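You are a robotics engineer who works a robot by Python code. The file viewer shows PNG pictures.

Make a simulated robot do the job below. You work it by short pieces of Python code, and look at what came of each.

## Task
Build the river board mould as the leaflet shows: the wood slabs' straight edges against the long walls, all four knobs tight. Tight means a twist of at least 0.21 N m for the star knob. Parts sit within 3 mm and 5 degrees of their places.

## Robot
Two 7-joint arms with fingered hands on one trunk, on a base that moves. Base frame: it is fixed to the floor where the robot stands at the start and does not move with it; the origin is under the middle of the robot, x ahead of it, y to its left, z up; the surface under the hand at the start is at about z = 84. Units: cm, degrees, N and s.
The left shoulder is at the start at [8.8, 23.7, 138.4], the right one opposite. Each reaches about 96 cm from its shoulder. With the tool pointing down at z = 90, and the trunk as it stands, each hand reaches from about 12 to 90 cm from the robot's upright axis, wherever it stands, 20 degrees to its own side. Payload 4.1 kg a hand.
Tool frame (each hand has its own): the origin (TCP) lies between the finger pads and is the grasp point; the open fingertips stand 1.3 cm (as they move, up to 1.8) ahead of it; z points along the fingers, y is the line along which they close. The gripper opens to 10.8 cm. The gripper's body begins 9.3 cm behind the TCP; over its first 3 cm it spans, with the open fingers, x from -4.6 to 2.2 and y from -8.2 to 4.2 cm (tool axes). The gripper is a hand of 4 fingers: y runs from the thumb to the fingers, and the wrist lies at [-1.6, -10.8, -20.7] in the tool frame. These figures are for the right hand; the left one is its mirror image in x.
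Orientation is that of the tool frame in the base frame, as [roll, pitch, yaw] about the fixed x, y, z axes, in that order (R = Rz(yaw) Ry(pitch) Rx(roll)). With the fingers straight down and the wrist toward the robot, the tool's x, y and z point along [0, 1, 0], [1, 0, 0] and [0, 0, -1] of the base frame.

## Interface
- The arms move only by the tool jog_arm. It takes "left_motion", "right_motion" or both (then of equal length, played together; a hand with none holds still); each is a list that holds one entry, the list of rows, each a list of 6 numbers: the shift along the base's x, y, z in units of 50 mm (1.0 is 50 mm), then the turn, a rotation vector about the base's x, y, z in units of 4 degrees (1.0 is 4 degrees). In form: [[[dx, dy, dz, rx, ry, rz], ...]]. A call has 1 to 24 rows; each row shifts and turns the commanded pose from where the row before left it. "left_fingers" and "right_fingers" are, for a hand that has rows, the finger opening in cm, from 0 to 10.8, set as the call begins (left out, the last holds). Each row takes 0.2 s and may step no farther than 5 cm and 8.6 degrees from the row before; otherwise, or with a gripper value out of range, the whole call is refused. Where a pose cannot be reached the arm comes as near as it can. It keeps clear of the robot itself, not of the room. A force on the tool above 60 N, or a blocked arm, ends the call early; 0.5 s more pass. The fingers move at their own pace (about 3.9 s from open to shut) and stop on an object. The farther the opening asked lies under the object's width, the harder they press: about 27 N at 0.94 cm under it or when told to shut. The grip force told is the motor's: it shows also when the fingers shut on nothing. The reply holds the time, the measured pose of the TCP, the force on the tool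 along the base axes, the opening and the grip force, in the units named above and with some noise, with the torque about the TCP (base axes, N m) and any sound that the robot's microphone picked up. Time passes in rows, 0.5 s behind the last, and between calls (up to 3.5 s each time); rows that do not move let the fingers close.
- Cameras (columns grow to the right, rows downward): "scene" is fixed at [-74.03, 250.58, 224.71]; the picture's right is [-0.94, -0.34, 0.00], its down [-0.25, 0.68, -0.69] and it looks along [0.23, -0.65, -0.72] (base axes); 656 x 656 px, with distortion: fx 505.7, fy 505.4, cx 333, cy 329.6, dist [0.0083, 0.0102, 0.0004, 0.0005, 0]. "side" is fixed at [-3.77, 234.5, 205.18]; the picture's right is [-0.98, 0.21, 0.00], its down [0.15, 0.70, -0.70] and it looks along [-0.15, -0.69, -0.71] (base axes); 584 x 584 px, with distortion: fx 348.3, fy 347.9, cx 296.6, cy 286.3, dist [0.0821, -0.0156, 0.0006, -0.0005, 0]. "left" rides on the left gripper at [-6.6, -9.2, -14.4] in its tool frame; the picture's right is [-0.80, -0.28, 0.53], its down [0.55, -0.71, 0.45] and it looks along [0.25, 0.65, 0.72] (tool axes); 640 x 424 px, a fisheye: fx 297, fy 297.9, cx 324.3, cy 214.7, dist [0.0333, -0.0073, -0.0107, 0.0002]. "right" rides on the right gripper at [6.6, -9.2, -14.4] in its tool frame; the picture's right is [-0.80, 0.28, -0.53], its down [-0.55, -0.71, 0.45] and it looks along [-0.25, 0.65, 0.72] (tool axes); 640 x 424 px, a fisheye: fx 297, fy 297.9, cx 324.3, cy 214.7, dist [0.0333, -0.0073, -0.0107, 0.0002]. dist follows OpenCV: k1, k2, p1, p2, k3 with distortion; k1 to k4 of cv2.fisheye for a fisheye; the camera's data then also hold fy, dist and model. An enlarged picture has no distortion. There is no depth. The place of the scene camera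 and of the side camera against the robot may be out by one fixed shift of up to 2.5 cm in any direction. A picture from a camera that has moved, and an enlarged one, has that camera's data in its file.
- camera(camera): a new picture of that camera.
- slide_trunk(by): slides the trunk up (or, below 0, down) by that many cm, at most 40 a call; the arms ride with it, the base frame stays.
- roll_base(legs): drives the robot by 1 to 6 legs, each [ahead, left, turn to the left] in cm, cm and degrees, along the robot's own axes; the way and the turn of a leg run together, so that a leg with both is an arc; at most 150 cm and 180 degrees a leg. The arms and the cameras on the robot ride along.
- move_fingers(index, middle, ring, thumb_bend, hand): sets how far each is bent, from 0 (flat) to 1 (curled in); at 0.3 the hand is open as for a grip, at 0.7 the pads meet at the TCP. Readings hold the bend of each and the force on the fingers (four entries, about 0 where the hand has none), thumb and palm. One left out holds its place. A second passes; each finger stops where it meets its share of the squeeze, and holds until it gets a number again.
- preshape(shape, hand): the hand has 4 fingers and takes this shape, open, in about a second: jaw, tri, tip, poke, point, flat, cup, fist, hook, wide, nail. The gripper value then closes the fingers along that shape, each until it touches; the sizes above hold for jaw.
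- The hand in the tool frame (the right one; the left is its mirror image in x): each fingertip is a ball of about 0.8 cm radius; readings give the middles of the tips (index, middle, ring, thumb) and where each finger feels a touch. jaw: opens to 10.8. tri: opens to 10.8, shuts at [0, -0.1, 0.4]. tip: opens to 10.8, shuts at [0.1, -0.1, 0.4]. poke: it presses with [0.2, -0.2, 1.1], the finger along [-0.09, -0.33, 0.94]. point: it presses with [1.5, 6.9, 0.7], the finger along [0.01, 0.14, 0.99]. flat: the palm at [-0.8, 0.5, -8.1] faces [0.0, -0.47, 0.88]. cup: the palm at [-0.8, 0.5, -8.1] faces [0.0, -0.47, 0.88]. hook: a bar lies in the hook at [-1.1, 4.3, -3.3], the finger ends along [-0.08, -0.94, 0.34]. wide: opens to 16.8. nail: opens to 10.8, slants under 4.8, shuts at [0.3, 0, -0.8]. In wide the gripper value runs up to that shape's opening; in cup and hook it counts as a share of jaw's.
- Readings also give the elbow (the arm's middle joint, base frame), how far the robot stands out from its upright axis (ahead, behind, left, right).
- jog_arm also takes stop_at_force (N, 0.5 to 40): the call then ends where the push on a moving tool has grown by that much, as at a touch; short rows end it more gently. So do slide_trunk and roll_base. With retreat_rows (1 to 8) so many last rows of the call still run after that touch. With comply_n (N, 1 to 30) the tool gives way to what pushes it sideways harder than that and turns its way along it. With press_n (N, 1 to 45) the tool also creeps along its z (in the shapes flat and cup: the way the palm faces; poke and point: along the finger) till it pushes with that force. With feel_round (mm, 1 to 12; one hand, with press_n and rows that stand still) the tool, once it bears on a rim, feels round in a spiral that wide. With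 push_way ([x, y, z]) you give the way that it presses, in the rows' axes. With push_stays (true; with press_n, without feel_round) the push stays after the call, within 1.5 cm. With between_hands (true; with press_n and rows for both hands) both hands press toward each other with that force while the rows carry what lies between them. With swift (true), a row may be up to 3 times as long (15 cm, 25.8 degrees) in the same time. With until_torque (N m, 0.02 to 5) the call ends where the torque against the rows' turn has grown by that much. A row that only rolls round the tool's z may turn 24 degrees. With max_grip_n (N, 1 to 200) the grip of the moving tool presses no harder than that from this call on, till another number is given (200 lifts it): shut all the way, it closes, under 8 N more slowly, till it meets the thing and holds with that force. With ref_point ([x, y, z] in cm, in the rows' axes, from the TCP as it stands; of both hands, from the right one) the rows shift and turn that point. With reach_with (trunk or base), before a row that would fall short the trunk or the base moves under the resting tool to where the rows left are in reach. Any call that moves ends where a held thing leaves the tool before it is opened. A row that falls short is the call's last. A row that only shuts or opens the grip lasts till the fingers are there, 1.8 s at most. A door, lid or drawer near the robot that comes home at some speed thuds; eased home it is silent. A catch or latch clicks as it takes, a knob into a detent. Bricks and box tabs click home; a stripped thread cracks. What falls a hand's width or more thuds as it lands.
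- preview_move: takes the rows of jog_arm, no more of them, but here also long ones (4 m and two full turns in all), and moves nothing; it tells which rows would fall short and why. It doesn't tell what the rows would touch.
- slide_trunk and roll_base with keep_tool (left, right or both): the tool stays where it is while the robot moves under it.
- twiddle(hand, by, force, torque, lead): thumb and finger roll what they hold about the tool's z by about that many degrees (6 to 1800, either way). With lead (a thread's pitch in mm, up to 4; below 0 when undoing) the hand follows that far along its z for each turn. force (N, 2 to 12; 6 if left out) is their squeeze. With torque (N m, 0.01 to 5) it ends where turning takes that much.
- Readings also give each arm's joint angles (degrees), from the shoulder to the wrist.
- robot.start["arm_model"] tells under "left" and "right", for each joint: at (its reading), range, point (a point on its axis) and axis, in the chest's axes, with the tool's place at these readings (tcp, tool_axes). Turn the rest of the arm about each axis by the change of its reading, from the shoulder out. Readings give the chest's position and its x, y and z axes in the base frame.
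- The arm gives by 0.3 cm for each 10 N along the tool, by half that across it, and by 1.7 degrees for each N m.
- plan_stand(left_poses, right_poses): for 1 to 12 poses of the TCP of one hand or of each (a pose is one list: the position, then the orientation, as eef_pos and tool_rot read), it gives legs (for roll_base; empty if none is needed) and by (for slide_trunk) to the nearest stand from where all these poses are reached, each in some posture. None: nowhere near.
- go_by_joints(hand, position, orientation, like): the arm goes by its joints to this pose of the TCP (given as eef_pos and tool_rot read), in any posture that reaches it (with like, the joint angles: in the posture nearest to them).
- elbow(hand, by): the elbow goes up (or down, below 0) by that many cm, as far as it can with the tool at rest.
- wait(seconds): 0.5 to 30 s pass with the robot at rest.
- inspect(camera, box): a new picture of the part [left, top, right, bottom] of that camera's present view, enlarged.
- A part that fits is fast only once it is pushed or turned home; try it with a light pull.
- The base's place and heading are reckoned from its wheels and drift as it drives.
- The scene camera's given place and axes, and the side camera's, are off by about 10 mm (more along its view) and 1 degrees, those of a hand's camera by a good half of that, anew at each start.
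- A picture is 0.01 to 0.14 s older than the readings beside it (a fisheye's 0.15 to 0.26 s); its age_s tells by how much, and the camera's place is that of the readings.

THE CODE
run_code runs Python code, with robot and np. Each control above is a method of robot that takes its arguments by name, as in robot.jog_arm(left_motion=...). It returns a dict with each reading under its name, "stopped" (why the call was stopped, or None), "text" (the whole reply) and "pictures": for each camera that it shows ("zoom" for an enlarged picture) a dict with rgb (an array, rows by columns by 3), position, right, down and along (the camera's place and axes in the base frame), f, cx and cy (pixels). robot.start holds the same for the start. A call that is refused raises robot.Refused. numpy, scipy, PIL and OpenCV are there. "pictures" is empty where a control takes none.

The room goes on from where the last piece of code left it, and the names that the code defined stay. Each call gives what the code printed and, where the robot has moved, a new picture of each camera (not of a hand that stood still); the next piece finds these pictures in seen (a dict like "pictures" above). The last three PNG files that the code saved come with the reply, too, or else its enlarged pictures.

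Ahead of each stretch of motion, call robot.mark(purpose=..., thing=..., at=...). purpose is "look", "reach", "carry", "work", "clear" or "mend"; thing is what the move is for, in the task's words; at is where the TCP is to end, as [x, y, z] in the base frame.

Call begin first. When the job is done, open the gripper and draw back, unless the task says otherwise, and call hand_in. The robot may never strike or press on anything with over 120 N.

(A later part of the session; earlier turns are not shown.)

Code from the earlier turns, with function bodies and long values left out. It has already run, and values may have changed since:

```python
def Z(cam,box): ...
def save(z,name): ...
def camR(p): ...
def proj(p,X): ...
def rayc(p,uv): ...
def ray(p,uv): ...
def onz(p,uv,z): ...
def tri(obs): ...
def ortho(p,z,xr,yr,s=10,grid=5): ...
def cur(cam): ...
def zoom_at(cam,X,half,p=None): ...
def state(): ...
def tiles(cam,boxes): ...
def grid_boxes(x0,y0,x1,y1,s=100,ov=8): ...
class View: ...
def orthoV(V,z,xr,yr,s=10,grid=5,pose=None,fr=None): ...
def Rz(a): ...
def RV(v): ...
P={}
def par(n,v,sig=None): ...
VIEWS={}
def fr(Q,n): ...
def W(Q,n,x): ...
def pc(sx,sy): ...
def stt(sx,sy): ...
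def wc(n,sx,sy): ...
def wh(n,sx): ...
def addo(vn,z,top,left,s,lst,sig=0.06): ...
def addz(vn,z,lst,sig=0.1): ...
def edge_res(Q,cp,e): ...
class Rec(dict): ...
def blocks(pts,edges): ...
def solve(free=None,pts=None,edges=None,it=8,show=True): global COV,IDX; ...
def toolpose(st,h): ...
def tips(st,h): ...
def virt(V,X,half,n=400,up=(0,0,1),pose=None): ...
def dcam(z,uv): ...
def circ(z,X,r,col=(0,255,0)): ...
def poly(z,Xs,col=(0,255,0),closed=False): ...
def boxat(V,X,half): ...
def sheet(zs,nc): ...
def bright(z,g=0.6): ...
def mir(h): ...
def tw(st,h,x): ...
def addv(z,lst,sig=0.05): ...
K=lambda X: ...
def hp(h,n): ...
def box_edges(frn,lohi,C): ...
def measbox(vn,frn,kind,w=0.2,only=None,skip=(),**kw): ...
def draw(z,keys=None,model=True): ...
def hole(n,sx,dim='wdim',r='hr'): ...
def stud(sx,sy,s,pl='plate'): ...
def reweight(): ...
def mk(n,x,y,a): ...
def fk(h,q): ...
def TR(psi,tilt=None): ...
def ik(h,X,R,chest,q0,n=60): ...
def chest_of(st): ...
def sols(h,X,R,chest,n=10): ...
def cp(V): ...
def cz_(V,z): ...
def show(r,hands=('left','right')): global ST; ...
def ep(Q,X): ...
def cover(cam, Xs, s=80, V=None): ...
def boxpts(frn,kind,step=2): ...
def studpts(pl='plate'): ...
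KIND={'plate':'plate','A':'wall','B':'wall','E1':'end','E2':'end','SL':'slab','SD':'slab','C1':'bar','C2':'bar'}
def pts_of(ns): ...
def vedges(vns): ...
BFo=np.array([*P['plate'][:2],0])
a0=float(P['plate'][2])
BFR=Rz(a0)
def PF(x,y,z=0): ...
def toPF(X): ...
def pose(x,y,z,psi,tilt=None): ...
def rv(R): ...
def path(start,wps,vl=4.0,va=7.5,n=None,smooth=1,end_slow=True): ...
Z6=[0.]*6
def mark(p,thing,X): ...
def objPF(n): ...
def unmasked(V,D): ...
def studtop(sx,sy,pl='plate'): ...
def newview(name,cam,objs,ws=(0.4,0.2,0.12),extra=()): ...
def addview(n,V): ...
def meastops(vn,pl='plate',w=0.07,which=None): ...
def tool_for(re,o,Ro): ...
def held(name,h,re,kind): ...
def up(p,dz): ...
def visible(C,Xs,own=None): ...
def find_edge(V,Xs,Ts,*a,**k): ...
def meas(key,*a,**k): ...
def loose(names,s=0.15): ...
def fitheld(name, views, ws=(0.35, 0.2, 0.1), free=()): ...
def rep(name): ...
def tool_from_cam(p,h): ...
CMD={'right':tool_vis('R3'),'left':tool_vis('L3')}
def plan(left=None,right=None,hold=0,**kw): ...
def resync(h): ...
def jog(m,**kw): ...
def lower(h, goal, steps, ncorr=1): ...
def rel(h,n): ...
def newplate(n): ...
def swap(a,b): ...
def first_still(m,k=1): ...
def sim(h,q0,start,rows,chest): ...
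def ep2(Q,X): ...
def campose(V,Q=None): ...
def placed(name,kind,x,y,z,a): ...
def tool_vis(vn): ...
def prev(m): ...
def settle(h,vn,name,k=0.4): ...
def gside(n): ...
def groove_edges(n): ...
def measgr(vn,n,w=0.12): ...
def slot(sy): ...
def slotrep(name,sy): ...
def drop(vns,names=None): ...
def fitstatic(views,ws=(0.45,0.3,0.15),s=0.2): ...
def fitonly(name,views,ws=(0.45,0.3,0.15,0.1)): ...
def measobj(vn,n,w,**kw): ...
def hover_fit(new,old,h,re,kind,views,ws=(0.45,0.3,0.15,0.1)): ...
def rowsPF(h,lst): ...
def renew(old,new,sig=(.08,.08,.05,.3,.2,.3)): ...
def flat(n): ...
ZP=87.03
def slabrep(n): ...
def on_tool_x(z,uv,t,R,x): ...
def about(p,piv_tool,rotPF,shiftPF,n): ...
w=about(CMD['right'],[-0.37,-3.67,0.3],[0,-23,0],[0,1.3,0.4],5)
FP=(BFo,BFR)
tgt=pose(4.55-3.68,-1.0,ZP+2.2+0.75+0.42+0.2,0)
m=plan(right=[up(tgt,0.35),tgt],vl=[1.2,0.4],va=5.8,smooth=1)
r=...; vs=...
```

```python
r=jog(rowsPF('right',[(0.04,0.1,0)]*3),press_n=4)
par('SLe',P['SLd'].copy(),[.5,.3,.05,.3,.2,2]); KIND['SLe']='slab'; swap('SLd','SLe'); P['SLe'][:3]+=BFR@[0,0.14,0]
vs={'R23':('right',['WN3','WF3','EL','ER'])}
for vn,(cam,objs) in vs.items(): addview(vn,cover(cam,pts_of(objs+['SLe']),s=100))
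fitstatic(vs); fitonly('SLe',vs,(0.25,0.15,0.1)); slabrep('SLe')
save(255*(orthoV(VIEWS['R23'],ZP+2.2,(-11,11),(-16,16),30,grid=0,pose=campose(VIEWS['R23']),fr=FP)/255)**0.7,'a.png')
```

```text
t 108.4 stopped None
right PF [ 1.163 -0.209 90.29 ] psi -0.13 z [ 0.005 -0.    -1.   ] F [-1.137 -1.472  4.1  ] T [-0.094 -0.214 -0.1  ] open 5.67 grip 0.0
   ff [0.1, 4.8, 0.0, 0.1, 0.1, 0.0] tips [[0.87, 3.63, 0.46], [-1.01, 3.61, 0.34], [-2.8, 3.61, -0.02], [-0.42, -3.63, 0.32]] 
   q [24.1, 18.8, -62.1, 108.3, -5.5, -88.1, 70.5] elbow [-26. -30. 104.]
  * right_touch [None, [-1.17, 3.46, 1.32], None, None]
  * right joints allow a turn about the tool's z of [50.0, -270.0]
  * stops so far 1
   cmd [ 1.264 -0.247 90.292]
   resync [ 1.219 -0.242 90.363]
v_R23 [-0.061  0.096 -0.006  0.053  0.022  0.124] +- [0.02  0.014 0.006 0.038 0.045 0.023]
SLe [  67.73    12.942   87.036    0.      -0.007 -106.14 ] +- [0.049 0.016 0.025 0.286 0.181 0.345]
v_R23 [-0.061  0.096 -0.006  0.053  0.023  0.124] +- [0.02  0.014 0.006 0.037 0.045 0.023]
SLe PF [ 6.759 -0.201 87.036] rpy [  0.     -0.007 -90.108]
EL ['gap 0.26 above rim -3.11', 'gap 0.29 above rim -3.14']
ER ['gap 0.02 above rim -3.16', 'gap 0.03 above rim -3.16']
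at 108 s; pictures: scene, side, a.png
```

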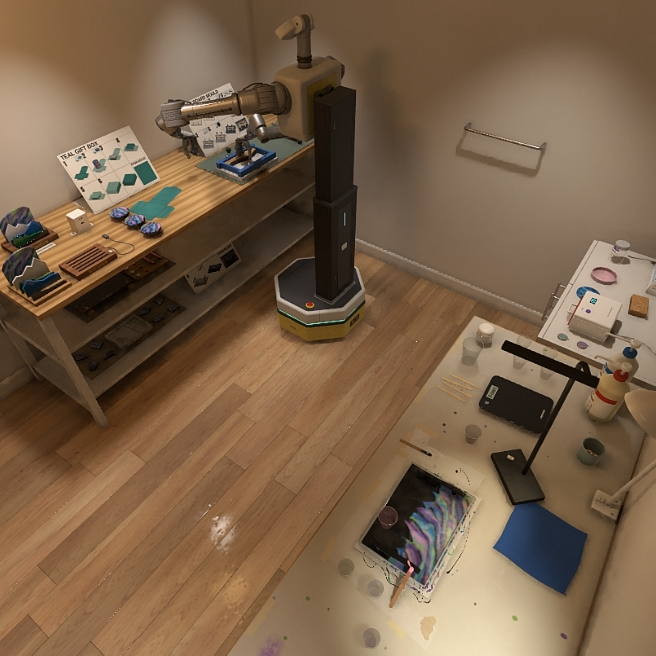

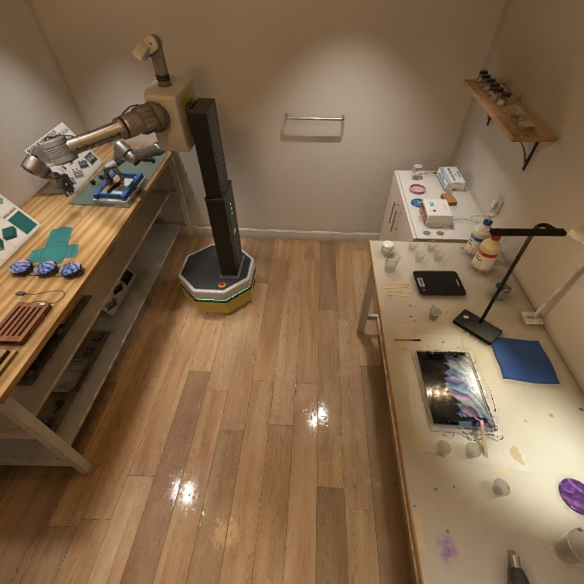

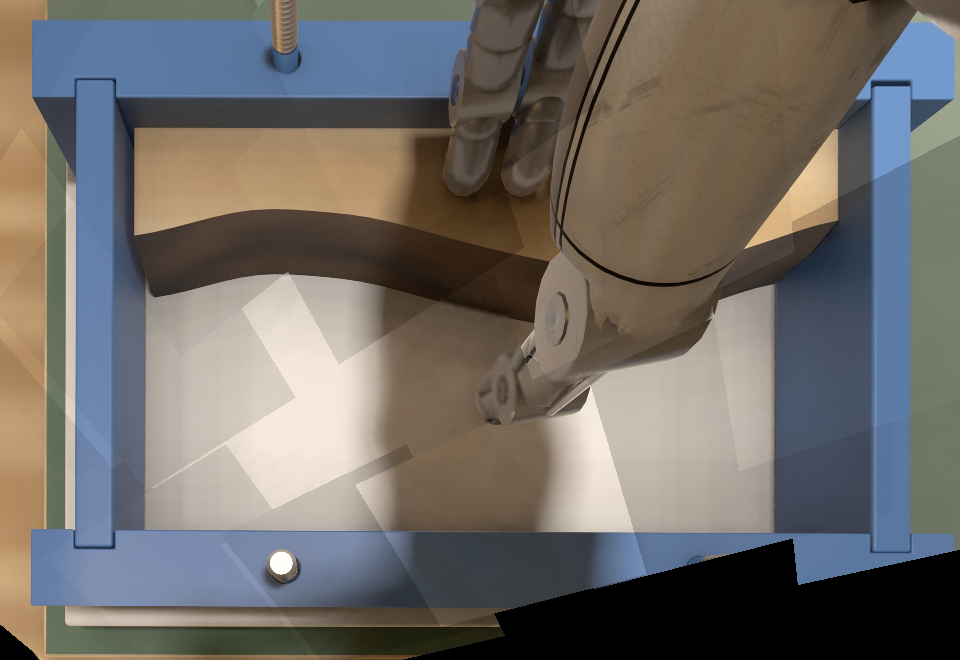

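```python
CMD['right']=(tool_vis('R23')[0],CMD['right'][1]); t0=CMD['right']
gD=(W(P,'SD',[-1.8,-1.65,1.52]),TR(P['SD'][2]+90+1.2))
m=plan(right=[up(t0,5),pose(2,-8,96,16),up(gD,7),up(gD,3.0)],vl=[2.5,4,4,1.5],smooth=1)
if prev(m):
    mark('reach','dark wood slab',gD[0]); r=jog(m,right_fingers=4.5)
    vs={'R24':('right',['SD','C1','C2','plate4','ER'])}
    for vn,(cam,objs) in vs.items(): addview(vn,cover(cam,pts_of(objs),s=100))
    fitstatic(vs); print(toPF(tool_vis('R24')[0]),toPF(gD[0]))
    save(sheet([draw(bright(virt(VIEWS['R24'],PF(5,-43,87),12,700,up=(0,1,0))))],1),'a.png')
```

```text
right rows 18 q [ 39.  62. -54.  73. 115. -67. -90.] elbow end [-23. -52. 125.] min y -55.4 min z 105 err 0.0
every row is in reach
t 113.1 stopped None
right PF [  5.85  -41.178  89.24 ] psi 90.68 z [-0.009 -0.005 -1.   ] F [ 0.331 -0.425  0.1  ] T [-0.012  0.007  0.01 ] open 4.5 grip 0.1
   ff [0.1, 0.1, 0.0, 0.1, 0.0, 0.1] tips [[0.86, 3.01, 0.42], [-1.02, 3.02, 0.41], [-2.83, 3.11, -0.05], [-0.41, -3.08, 0.31]] 
   q [37.9, 62.8, -52.6, 75.4, 113.8, -66.2, -88.1] elbow [-24. -53. 125.]
  * right joints allow a turn about the tool's z of [40.0, -120.0]
  * stops so far 1
   cmd [  5.691 -41.463  89.374]
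v_R24 [ 0.021 -0.081 -0.043 -0.127 -0.063 -0.041] +- [0.014 0.011 0.008 0.018 0.03  0.019]
[  5.958 -41.281  89.27 ] [  5.691 -41.463  86.374]
at 113 s; pictures: scene, right, side, a.png
```

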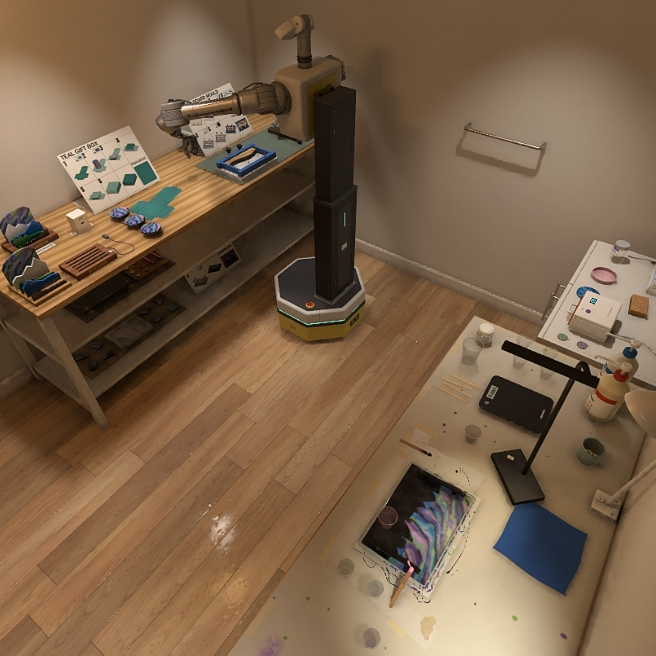

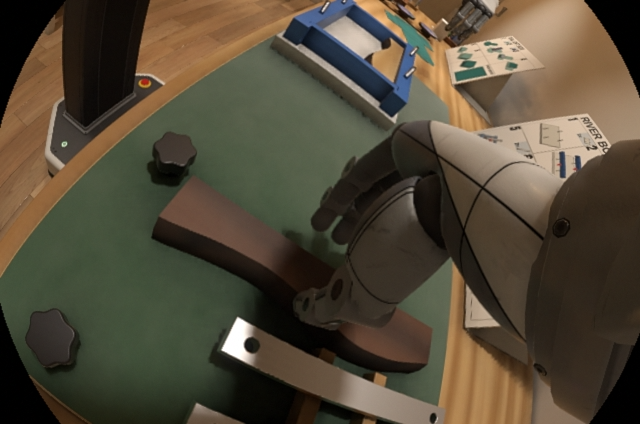

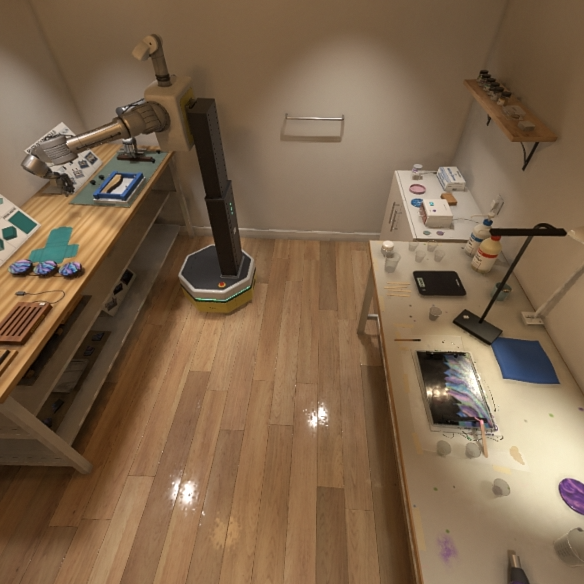

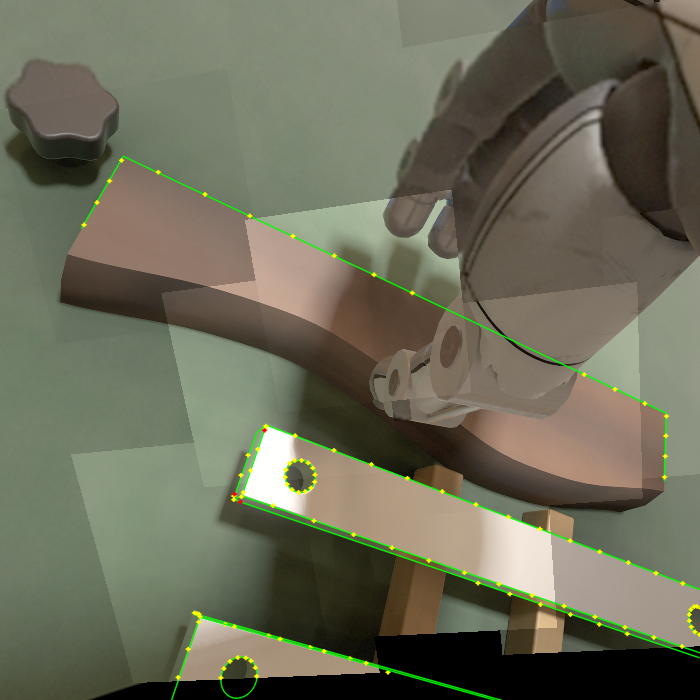

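```python
VIEWS['R24'].add([boxat(VIEWS['R24'],PF(-6.4,-39,86.5),3.2),boxat(VIEWS['R24'],PF(-5.4,-53.3,86.5),3)])
CMD['right']=(tool_vis('R24')[0],CMD['right'][1])
r=jog(lower('right',gD,[0.5,0.5,0.5,0.5,0.45,0.3,0.1],2),stop_at_force=3)
if r['stopped'] is None and np.linalg.norm(r['right_contact_force'])<3:
    r=jog({'right_motion':[[Z6]]},right_fingers=0,max_grip_n=16)
    held('SDa','right',rel('right','SD'),'slab'); swap('SD','SDa')
    vs={'R25':('right',['plate4','C2','C1']),'L25':('left',['WN3','WF3','ER'])}
    for vn,(cam,objs) in vs.items(): addview(vn,cover(cam,pts_of(objs+['SDa']),s=100))
    fitstatic(vs); fitonly('SDa',vs); rep('SDa'); print(toPF(tool_vis('R25')[0]))
    save(sheet([draw(bright(virt(VIEWS['R25'],PF(5,-43,87),12,700,up=(0,1,0)))),draw(bright(virt(VIEWS['L25'],PF(7,-42,87),14,700)))],2),'a.png')
```

```text
corr [-0.267 -0.181 -2.896] [-0. -0. -0.] sum steps 2.85
t 114.9 stopped None
right PF [  5.588 -41.461  86.12 ] psi 90.68 z [-0.009 -0.005 -1.   ] F [0.096 0.028 0.3  ] T [-0.01  -0.003  0.01 ] open 4.5 grip 0.1
   ff [0.0, 0.0, 0.0, 0.1, 0.0, 0.0] tips [[0.86, 3.01, 0.42], [-1.02, 3.02, 0.41], [-2.83, 3.11, -0.05], [-0.41, -3.08, 0.31]] 
   q [36.7, 59.8, -52.4, 70.9, 112.9, -66.1, -91.3] elbow [-23. -52. 123.]
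  * right joints allow a turn about the tool's z of [40.0, -110.0]
  * stops so far 1
   cmd [  5.691 -41.463  86.42 ]
t 116.4 stopped None
right PF [  5.6   -41.468  86.13 ] psi 90.68 z [-0.009 -0.005 -1.   ] F [-0.397 -0.427  0.5  ] T [-0.029 -0.008  0.02 ] open 3.12 grip 16.3
   ff [8.1, 4.4, 3.2, 0.1, 15.7, 0.0] tips [[0.84, 2.11, 0.37], [-0.97, 2.12, 0.42], [-2.77, 2.1, 0.03], [-0.26, -2.75, 0.32]] 
   q [36.7, 59.8, -52.4, 71.1, 112.9, -66.0, -91.2] elbow [-23. -52. 123.]
  * left_mean force [0.22, -0.1, 0.02]
  * right_mean force [-0.05, -0.15, 0.02]
  * right_touch [[0.92, 1.59, 0.4], [-0.92, 1.44, 0.36], [-2.77, 1.5, -0.01], [-0.26, -2.28, 0.39]]
  * right joints allow a turn about the tool's z of [40.0, -110.0]
  * stops so far 1
   cmd [  5.691 -41.463  86.42 ]
v_R25 [ 0.094 -0.019 -0.079 -0.038 -0.11   0.086] +- [0.024 0.013 0.016 0.019 0.055 0.037]
v_L25 [ 0.135  0.104  0.037  0.176 -0.039 -0.02 ] +- [0.019 0.015 0.018 0.023 0.029 0.023]
SDa [ 57.473 -25.328  84.846  -0.401  -0.036 -16.645] +- [0.014 0.023 0.013 0.556 0.063 0.094]
v_R25 [ 0.107 -0.025 -0.09  -0.035 -0.148  0.114] +- [0.022 0.012 0.014 0.019 0.051 0.034]
v_L25 [ 0.173  0.092  0.013  0.15  -0.1   -0.025] +- [0.016 0.015 0.017 0.021 0.024 0.023]
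SDa PF [  7.47  -39.816  84.846] rpy [-0.401 -0.036 -0.613]
[  5.624 -41.409  86.34 ]
at 116 s; pictures: scene, right, side, a.png
```

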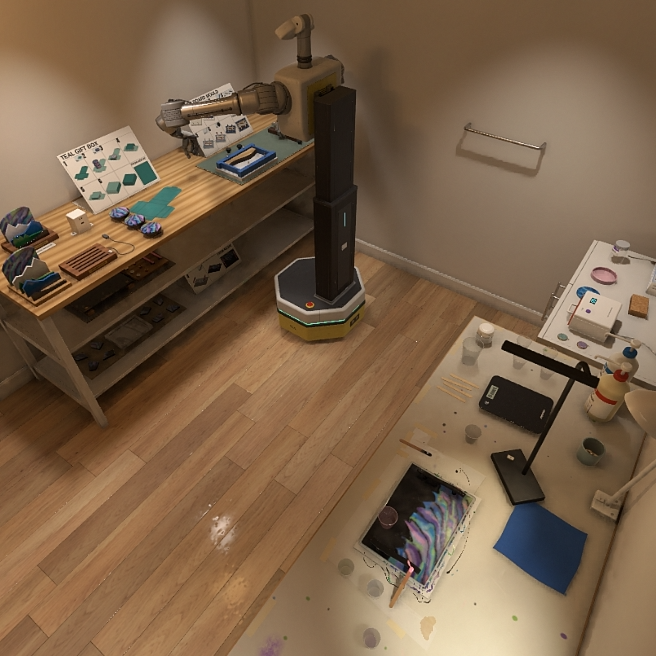

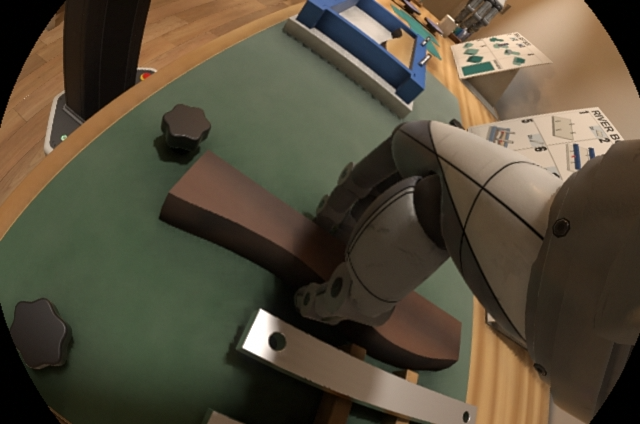

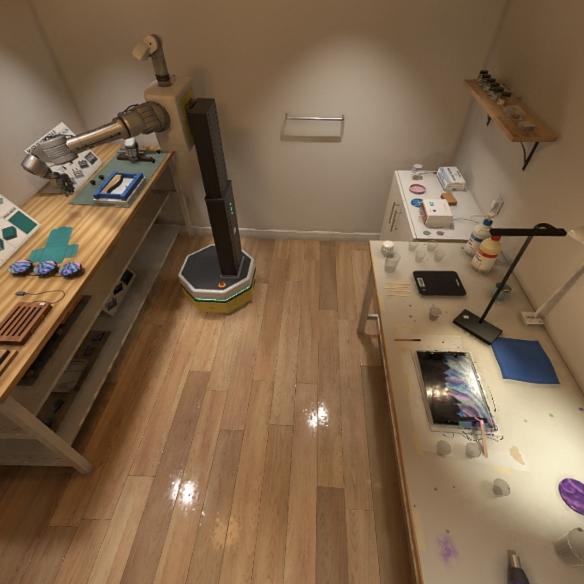

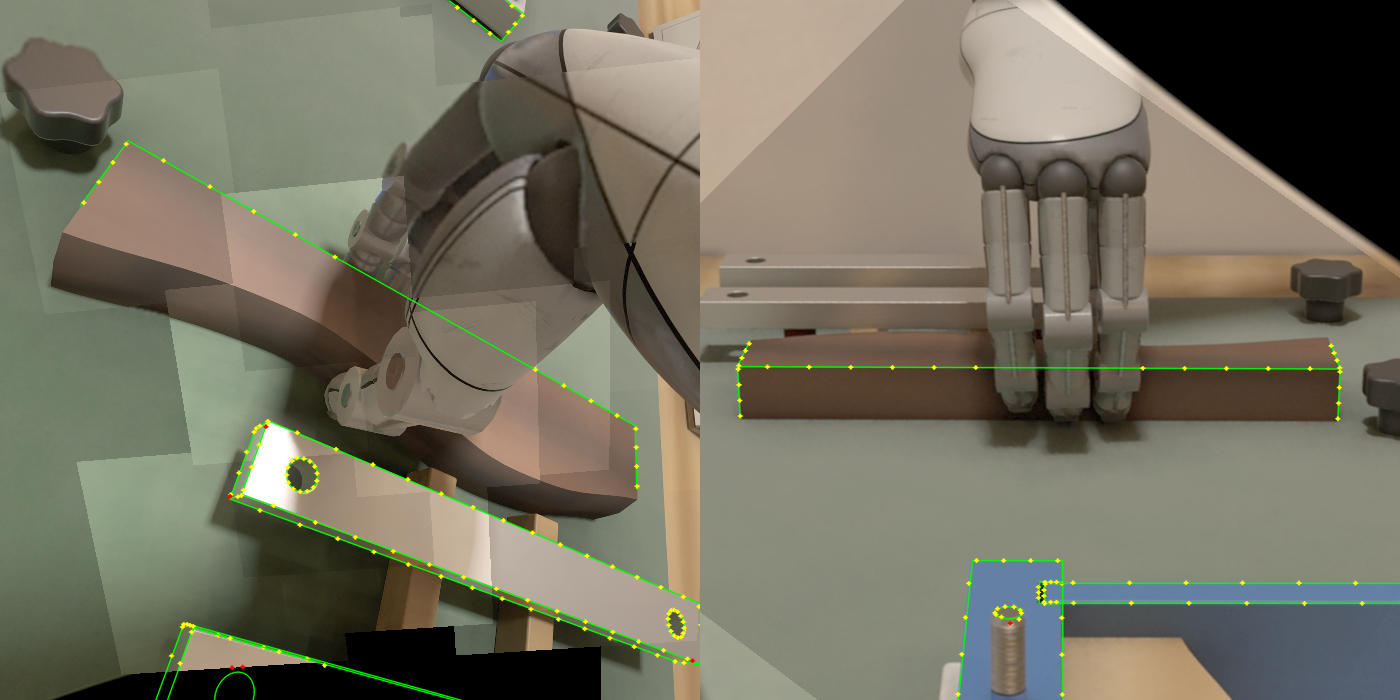

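```python
reD=settle('right','R25','SDa',0.5)
goal=tool_for(reD,PF(-4.05,-0.05,ZP),Rz(a0+89.7-0.5)); t0=CMD['right']
m=plan(right=[up(t0,5.5),pose(5,-37,96.3,99),up(goal,7.6),up(goal,4.3)],vl=[2.2,3,3.8,1.4],va=7.4,smooth=1,hold=1)
if prev(m):
    mark('carry','dark wood slab',goal[0]); r=jog(m)
    vs={'R26':('right',['WN3','WF3','EL','ER']),'L26':('left',['WN3','WF3','EL','ER']),'S26':('scene',['WN3','WF3'])}
    hover_fit('SDb','SDa','right',reD,'slab',vs,ws=(0.6,0.4,0.2,0.1)); slabrep('SDb')
    save(sheet([draw(bright(virt(VIEWS['R26'],PF(-2,-1,91),17,750,up=(-1,0,0)))),draw(bright(virt(VIEWS['L26'],PF(-1,0,92),13,750)))],2),'a.png')
```

```text
vis-cmd [-0.067  0.054 -0.08 ] [-0.321  0.641 -0.261]
right rows 20 q [  60.   24.  -72.   89.  100.  -96. -106.] elbow end [ -8. -29. 122.] min y -54.0 min z 122 err 0.0
every row is in reach
t 121.6 stopped None
right PF [-2.5  -1.98 92.77] psi -179.32 z [ 0.005 -0.012 -1.   ] F [-0.081 -0.44  -1.8  ] T [-0.051 -0.004 -0.01 ] open 2.96 grip 16.2
   ff [7.9, 4.5, 2.5, 0.0, 14.3, 0.0] tips [[0.89, 2.11, 0.36], [-0.97, 2.12, 0.42], [-2.77, 2.1, 0.03], [-0.26, -2.75, 0.32]] 
   q [60.4, 25.1, -72.8, 90.9, 99.6, -95.2, -104.9] elbow [ -8. -29. 122.]
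  * right_touch [[0.84, 1.62, 0.42], [-0.98, 1.54, 0.39], [-2.74, 1.53, -0.08], [-0.39, -2.12, 0.39]]
  * right joints allow a turn about the tool's z of [230.0, -150.0]
  * stops so far 1
   cmd [-2.452 -1.9   92.814]
v_R26 [0.053 0.239 0.089 0.016 0.044 0.203] +- [0.024 0.021 0.008 0.053 0.055 0.031]
v_L26 [ 0.043  0.075 -0.063  0.253  0.074  0.016] +- [0.019 0.015 0.019 0.023 0.029 0.023]
SDb [57.371 16.317 91.338  0.587  0.783 73.538] +- [0.014 0.011 0.012 0.401 0.046 0.055]
v_R26 [0.051 0.236 0.086 0.011 0.049 0.204] +- [0.023 0.02  0.008 0.052 0.052 0.03 ]
v_L26 [ 0.05   0.07  -0.068  0.245  0.064  0.018] +- [0.018 0.015 0.018 0.023 0.029 0.023]
SDb PF [-4.13   0.182 91.338] rpy [ 0.587  0.783 89.57 ]
EL ['gap -0.02 above rim 0.96', 'gap -0.03 above rim 0.95']
ER ['gap 0.38 above rim 1.30', 'gap 0.35 above rim 1.26']
at 122 s; pictures: scene, right, side, a.png
```

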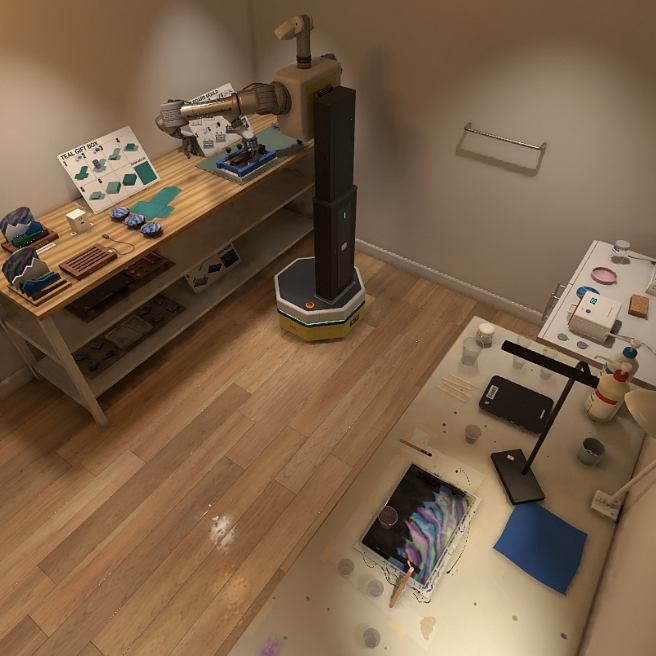

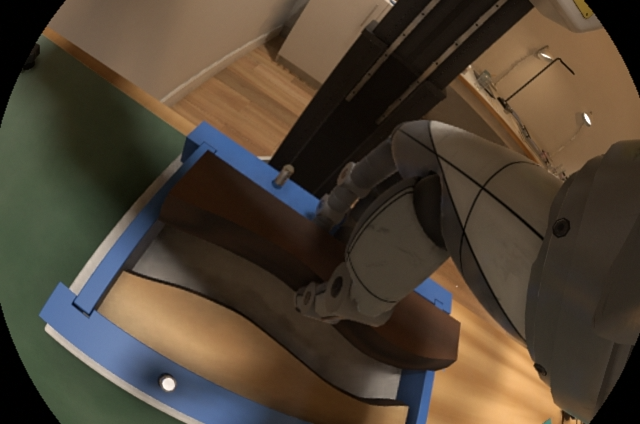

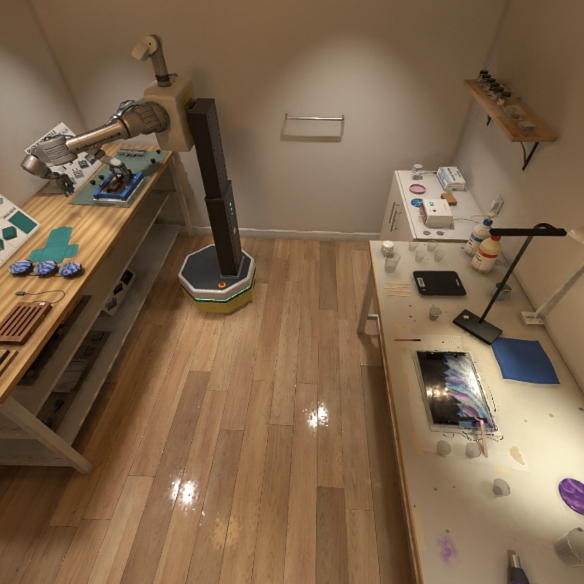

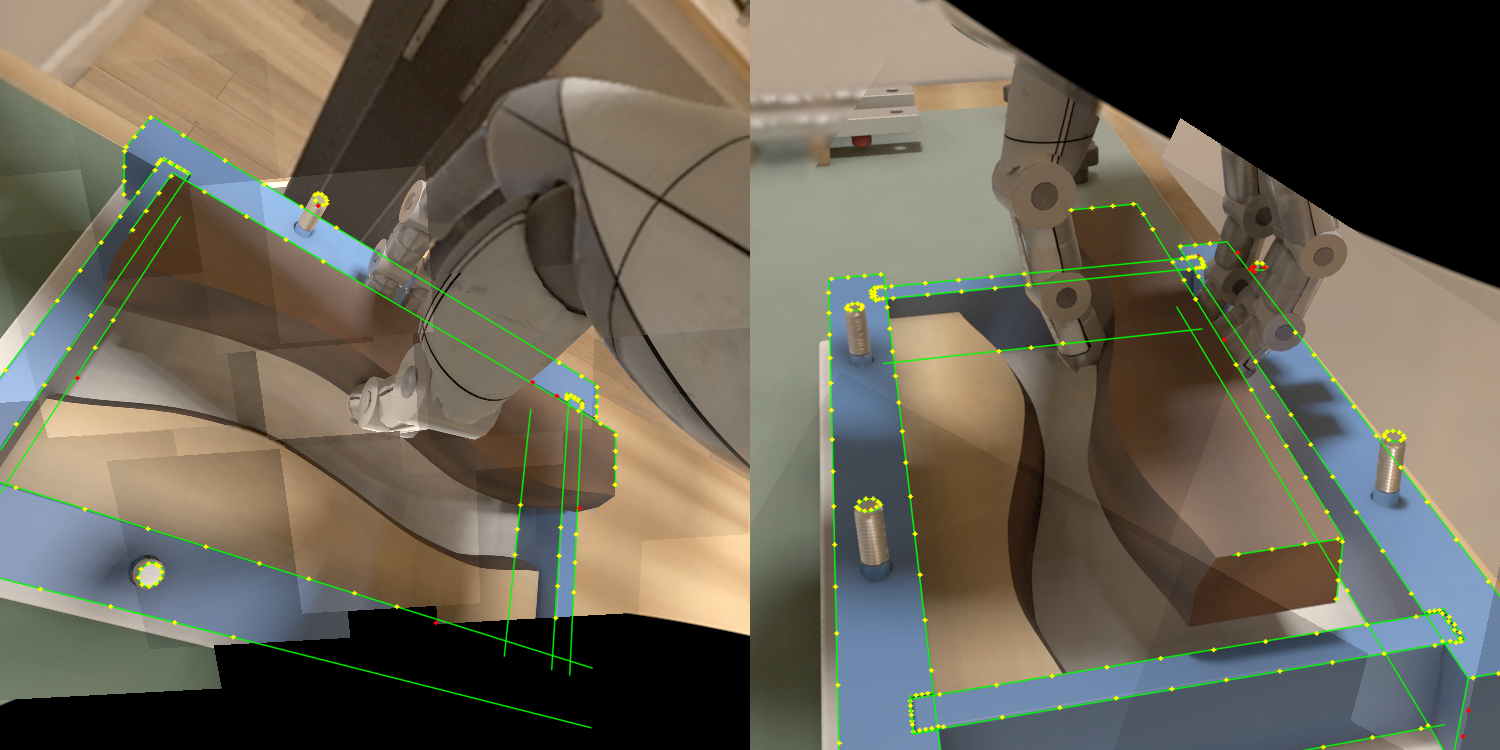

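```python
reD=settle('right','R26','SDb',0.2)
goal=tool_for(reD,PF(-4.13,-0.03,ZP),Rz(a0+89.7))
m=lower('right',goal,[0.3,0.3,0.25,0.25,0.25,0.25]+[0.5]*4+[0.4,0.22,0.13],2)
r=jog(m,stop_at_force=5)
print([toPF(x) for x in tips(r,'right')])
```

```text
vis-cmd [-0.123  0.227 -0.036] [ 0.01  -0.132 -0.11 ]
corr [-0.011 -0.228 -4.317] [ 0.781 -0.619  0.112] sum steps 4.35
t 124.4 stopped stopped in row 11 (right hand): the force on the tool changed by as much as was asked; the commanded pose now lies on the row's line, as far along as the tool got
right PF [-2.4   -2.076 89.6  ] psi -179.33 z [ 0.01   0.005 -1.   ] F [ 2.155  0.829 -0.2  ] T [ 0.012  0.066 -0.03 ] open 2.96 grip 15.2
   ff [8.1, 7.6, 2.6, 0.0, 15.2, 0.0] tips [[0.93, 1.99, 0.33], [-0.99, 2.07, 0.38], [-2.84, 1.98, -0.02], [-0.16, -2.74, 0.32]] 
   q [58.1, 24.1, -73.9, 87.8, 96.8, -93.3, -108.4] elbow [ -9. -29. 120.]
  * right_touch [[0.92, 1.47, 0.4], [-0.96, 1.49, 0.38], [-2.75, 1.5, 0.01], [-0.22, -2.33, 0.38]]
  * right joints allow a turn about the tool's z of [220.0, -150.0]
  * stops so far 1
  * stopped in row 11 (right hand) the force on the tool changed by as much as was asked; the commanded pose now lies on the row's line, as far along as the tool got
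   cmd [-2.586 -1.9   88.428]
   resync [-2.378 -2.167 89.679]
[array([-4.376, -3.026, 89.244]), array([-4.477, -1.106, 89.204]), array([-4.411,  0.742, 89.614]), array([ 0.341, -1.884, 89.31 ])]
at 124 s; pictures: scene, right, side
```

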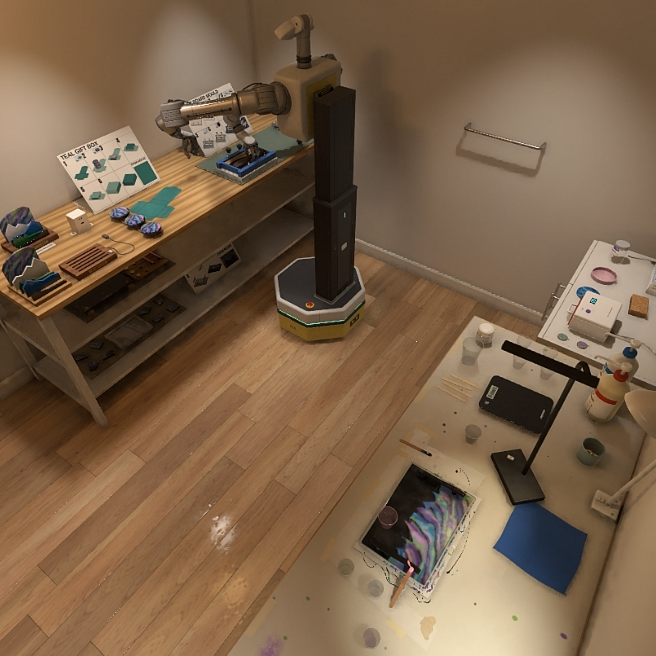

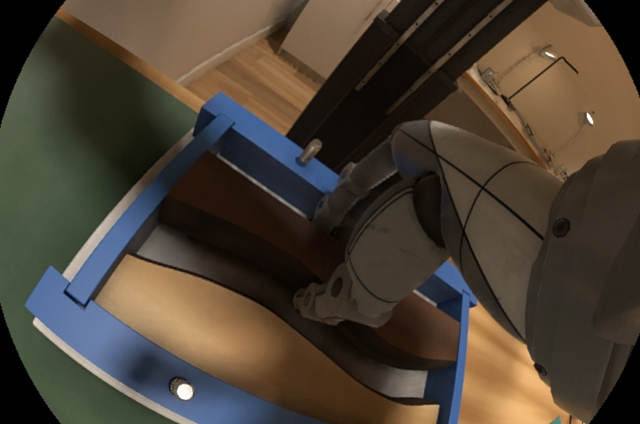

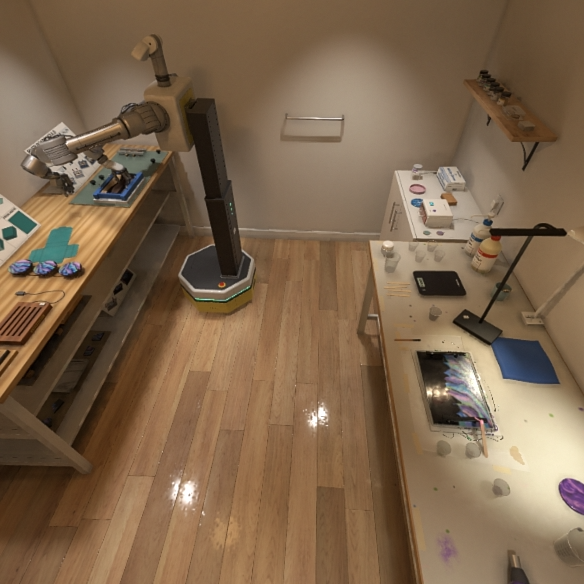

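```python
vs={'R27':('right',['WN3','WF3','EL','ER']),'L27':('left',['WN3','WF3','EL','ER'])}
hover_fit('SDc','SDb','right',reD,'slab',vs,ws=(0.4,0.2,0.1)); slabrep('SDc'); print(toPF(tool_vis('R27')[0]))
VIEWS['L27'].add([boxat(VIEWS['L27'],PF(-5,0,91),5)])
save(sheet([bright(virt(VIEWS['L27'],PF(-2.5,-1,91),7,750)),draw(bright(virt(VIEWS['R27'],PF(-2,-1,89),14,750,up=(-1,0,0))))],2),'a.png')
```

```text
v_R27 [0.011 0.161 0.242 0.022 0.129 0.139] +- [0.021 0.016 0.007 0.046 0.052 0.027]
v_L27 [0.075 0.092 0.052 0.348 0.055 0.006] +- [0.018 0.014 0.018 0.022 0.028 0.022]
SDc [57.529 15.928 88.199  0.199  0.095 73.598] +- [0.021 0.014 0.02  0.695 0.065 0.074]
v_R27 [0.02  0.162 0.244 0.018 0.109 0.152] +- [0.02  0.016 0.007 0.045 0.051 0.026]
v_L27 [0.074 0.09  0.052 0.345 0.056 0.003] +- [0.018 0.014 0.018 0.022 0.028 0.022]
SDc PF [-3.871 -0.149 88.199] rpy [ 0.199  0.095 89.63 ]
EL ['gap 0.31 above rim -2.04', 'gap 0.30 above rim -2.02']
ER ['gap 0.06 above rim -1.98', 'gap 0.04 above rim -1.99']
[-2.435 -2.064 89.584]
at 124 s; pictures: a.png
```

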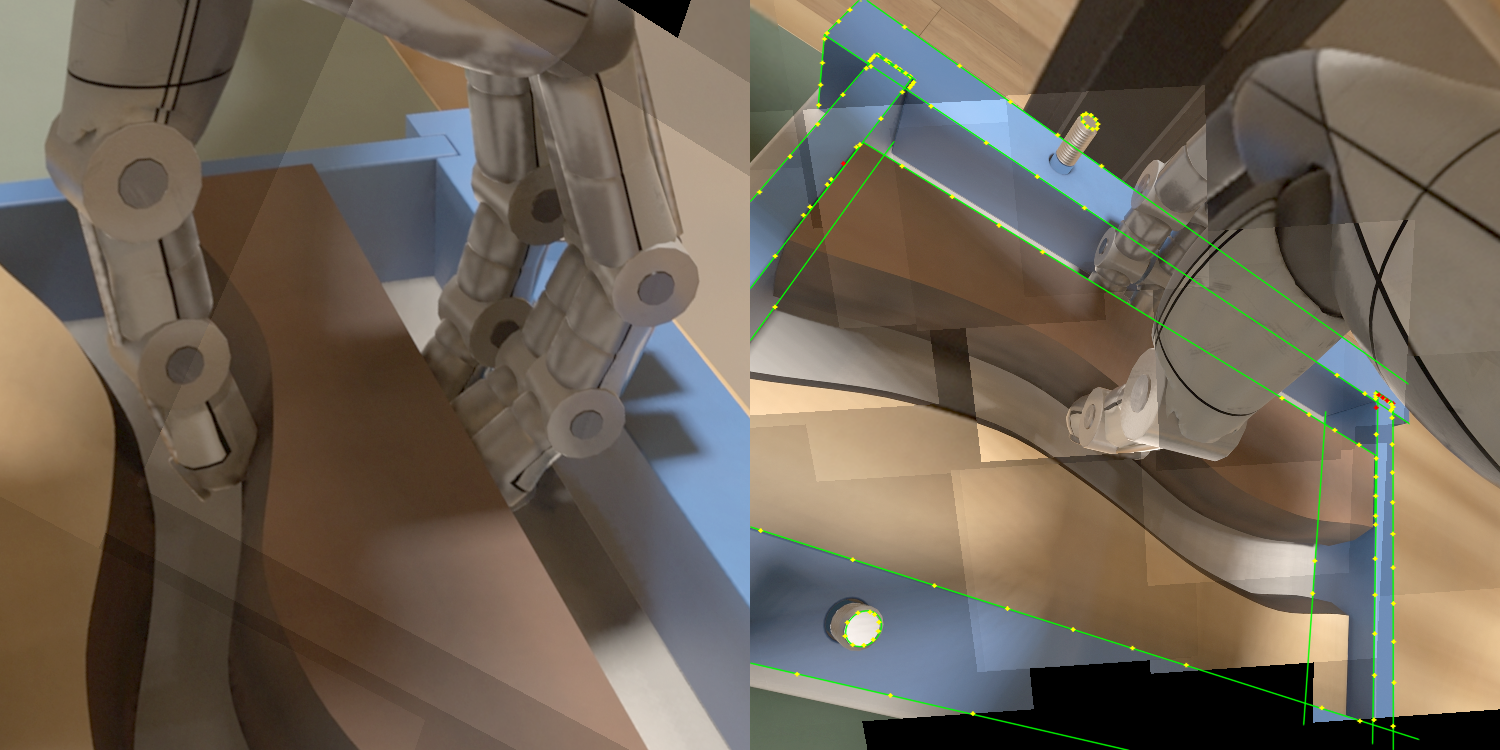

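```python
z=virt(VIEWS['L27'],PF(-2.5,-1,91),7,750); t,R=tool_vis('R27')
for nm,uv,x in (('ringDIP',(588,423),-3.7),('ringPIP',(656,288),-3.9),('idxDIP',(503,335),0.1),('idxPIP',(546,205),0.1),('thIP',(184,366),-1.3),('thMCP',(143,184),-1.7),('nailtip',(203,497),-0.3),('nailback',(168,456),-0.3)):
    q=on_tool_x(z,uv,t,R,x); print(nm,q,toPF(t+R@q)-[0,0,ZP])
addview('S27',View('scene',[])); addview('D27',View('side',[]))
out=[]
for vn in ('S27','D27'):
    V=VIEWS[vn]; V.add([boxat(V,PF(-2.5,-1,91),8)]); z=bright(virt(V,PF(-2.5,-1,91),7,600))
    for x in np.arange(-9,4):
        for h in range(1,8): circ(z,PF(x,-1.1,ZP+h),0.03,(255,0,0) if x%4==0 else (0,255,0))
    out.append(z)
V=VIEWS['R27']; V.add([boxat(V,PF(1,-2,89),3.5)]); out.append(bright(virt(V,PF(1,-2,89),3.5,600),0.5))
save(sheet(out,3),'a.png')
```

```text
ringDIP [-3.7    3.303 -1.363] [-5.778  1.6    3.917]
ringPIP [-3.9    4.35  -4.058] [-6.842  1.777  6.607]
idxDIP [ 0.1    2.961 -1.236] [-5.402 -2.196  3.773]
idxPIP [ 0.1    3.729 -3.925] [-6.184 -2.216  6.458]
thIP [-1.3   -3.594 -2.26 ] [ 1.135 -0.743  4.841]
thMCP [-1.7   -4.237 -6.106] [ 1.753 -0.356  8.692]
nailtip [-0.3   -3.152  1.221] [ 0.721 -1.73   1.352]
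nailback [-0.3   -3.792  0.197] [ 1.355 -1.729  2.38 ]
at 124 s; pictures: a.png
```

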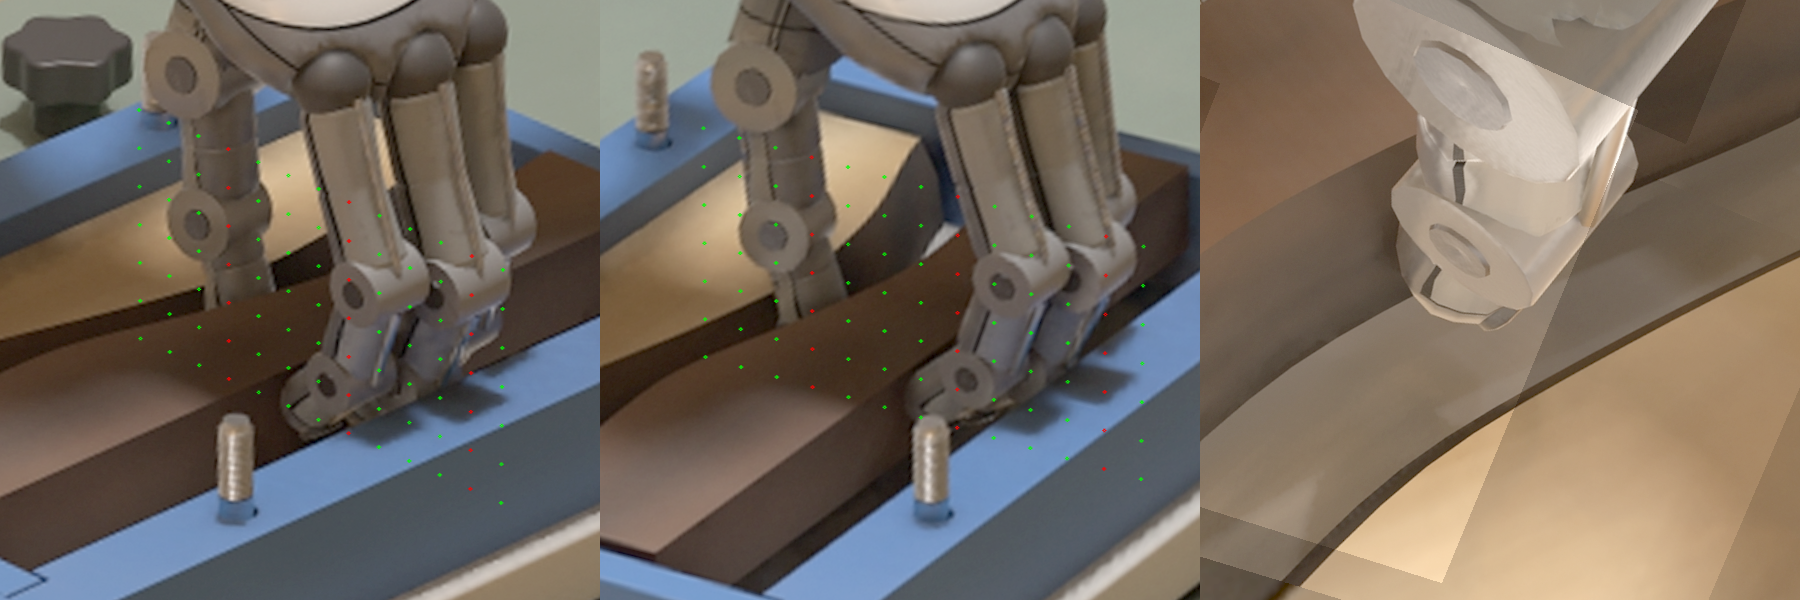

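```python
CMD['right']=tool_vis('R27')
w=about(CMD['right'],[0,2.05,0.38],[0,5,0],[0.14,0.1,-0.70],3)
w[0]=(w[0][0]+BFR@[0.08,0,0.1],w[0][1])
m=plan(right=w,vl=1,va=1.7,smooth=0)
def rock(p0,tipv):
    out=[]
    for a,yy,h,th in ((0,0.2,0.3,6),(0.1,0.6,0.45,12),(0.5,1.1,0.5,18),(1.0,1.6,0.5,23),(1.4,1.8,0.5,25)):
        out+=about(p0,tipv,[0,th,0],[-a,yy,h],1)
    return out
p1=(w[-1][0]+BFR@[0.5,0,0],w[-1][1])
prev(plan(right=w+[p1]+rock(p1,[-0.25,-2.7,0.32])))
r=jog(m,stop_at_force=5)
print([toPF(x) for x in tips(r,'right')])
```

```text
right rows 6 q [  68.    1.  -86.   31.  128. -115. -137.] elbow end [ -9. -12. 122.] min y -27.4 min z 120 err 0.3
every row is in reach
t 125.5 stopped None
right PF [-2.285 -2.115 88.8  ] psi -179.20 z [-0.079  0.004 -0.997] F [ 4.37  -0.718  2.6  ] T [-0.003  0.155  0.01 ] open 2.96 grip 15.9
   ff [7.4, 11.2, 2.5, 0.1, 16.5, 0.0] tips [[0.93, 1.99, 0.33], [-0.99, 2.07, 0.38], [-2.66, 1.99, 0.05], [-0.16, -2.74, 0.32]] 
   q [58.2, 21.2, -73.3, 80.3, 100.3, -96.4, -112.8] elbow [ -9. -27. 120.]
  * right_touch [[0.97, 1.44, 0.46], [-0.98, 1.47, 0.42], [-2.72, 1.52, 0.02], [-0.32, -2.3, 0.46]]
  * right joints allow a turn about the tool's z of [230.0, -90.0]
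  * stops so far 1
   cmd [-2.268 -1.964 88.704]
[array([-4.282, -3.07 , 88.622]), array([-4.39 , -1.151, 88.589]), array([-4.306,  0.519, 88.92 ]), array([ 0.42 , -1.918, 88.267])]
at 126 s; pictures: scene, right, side
```

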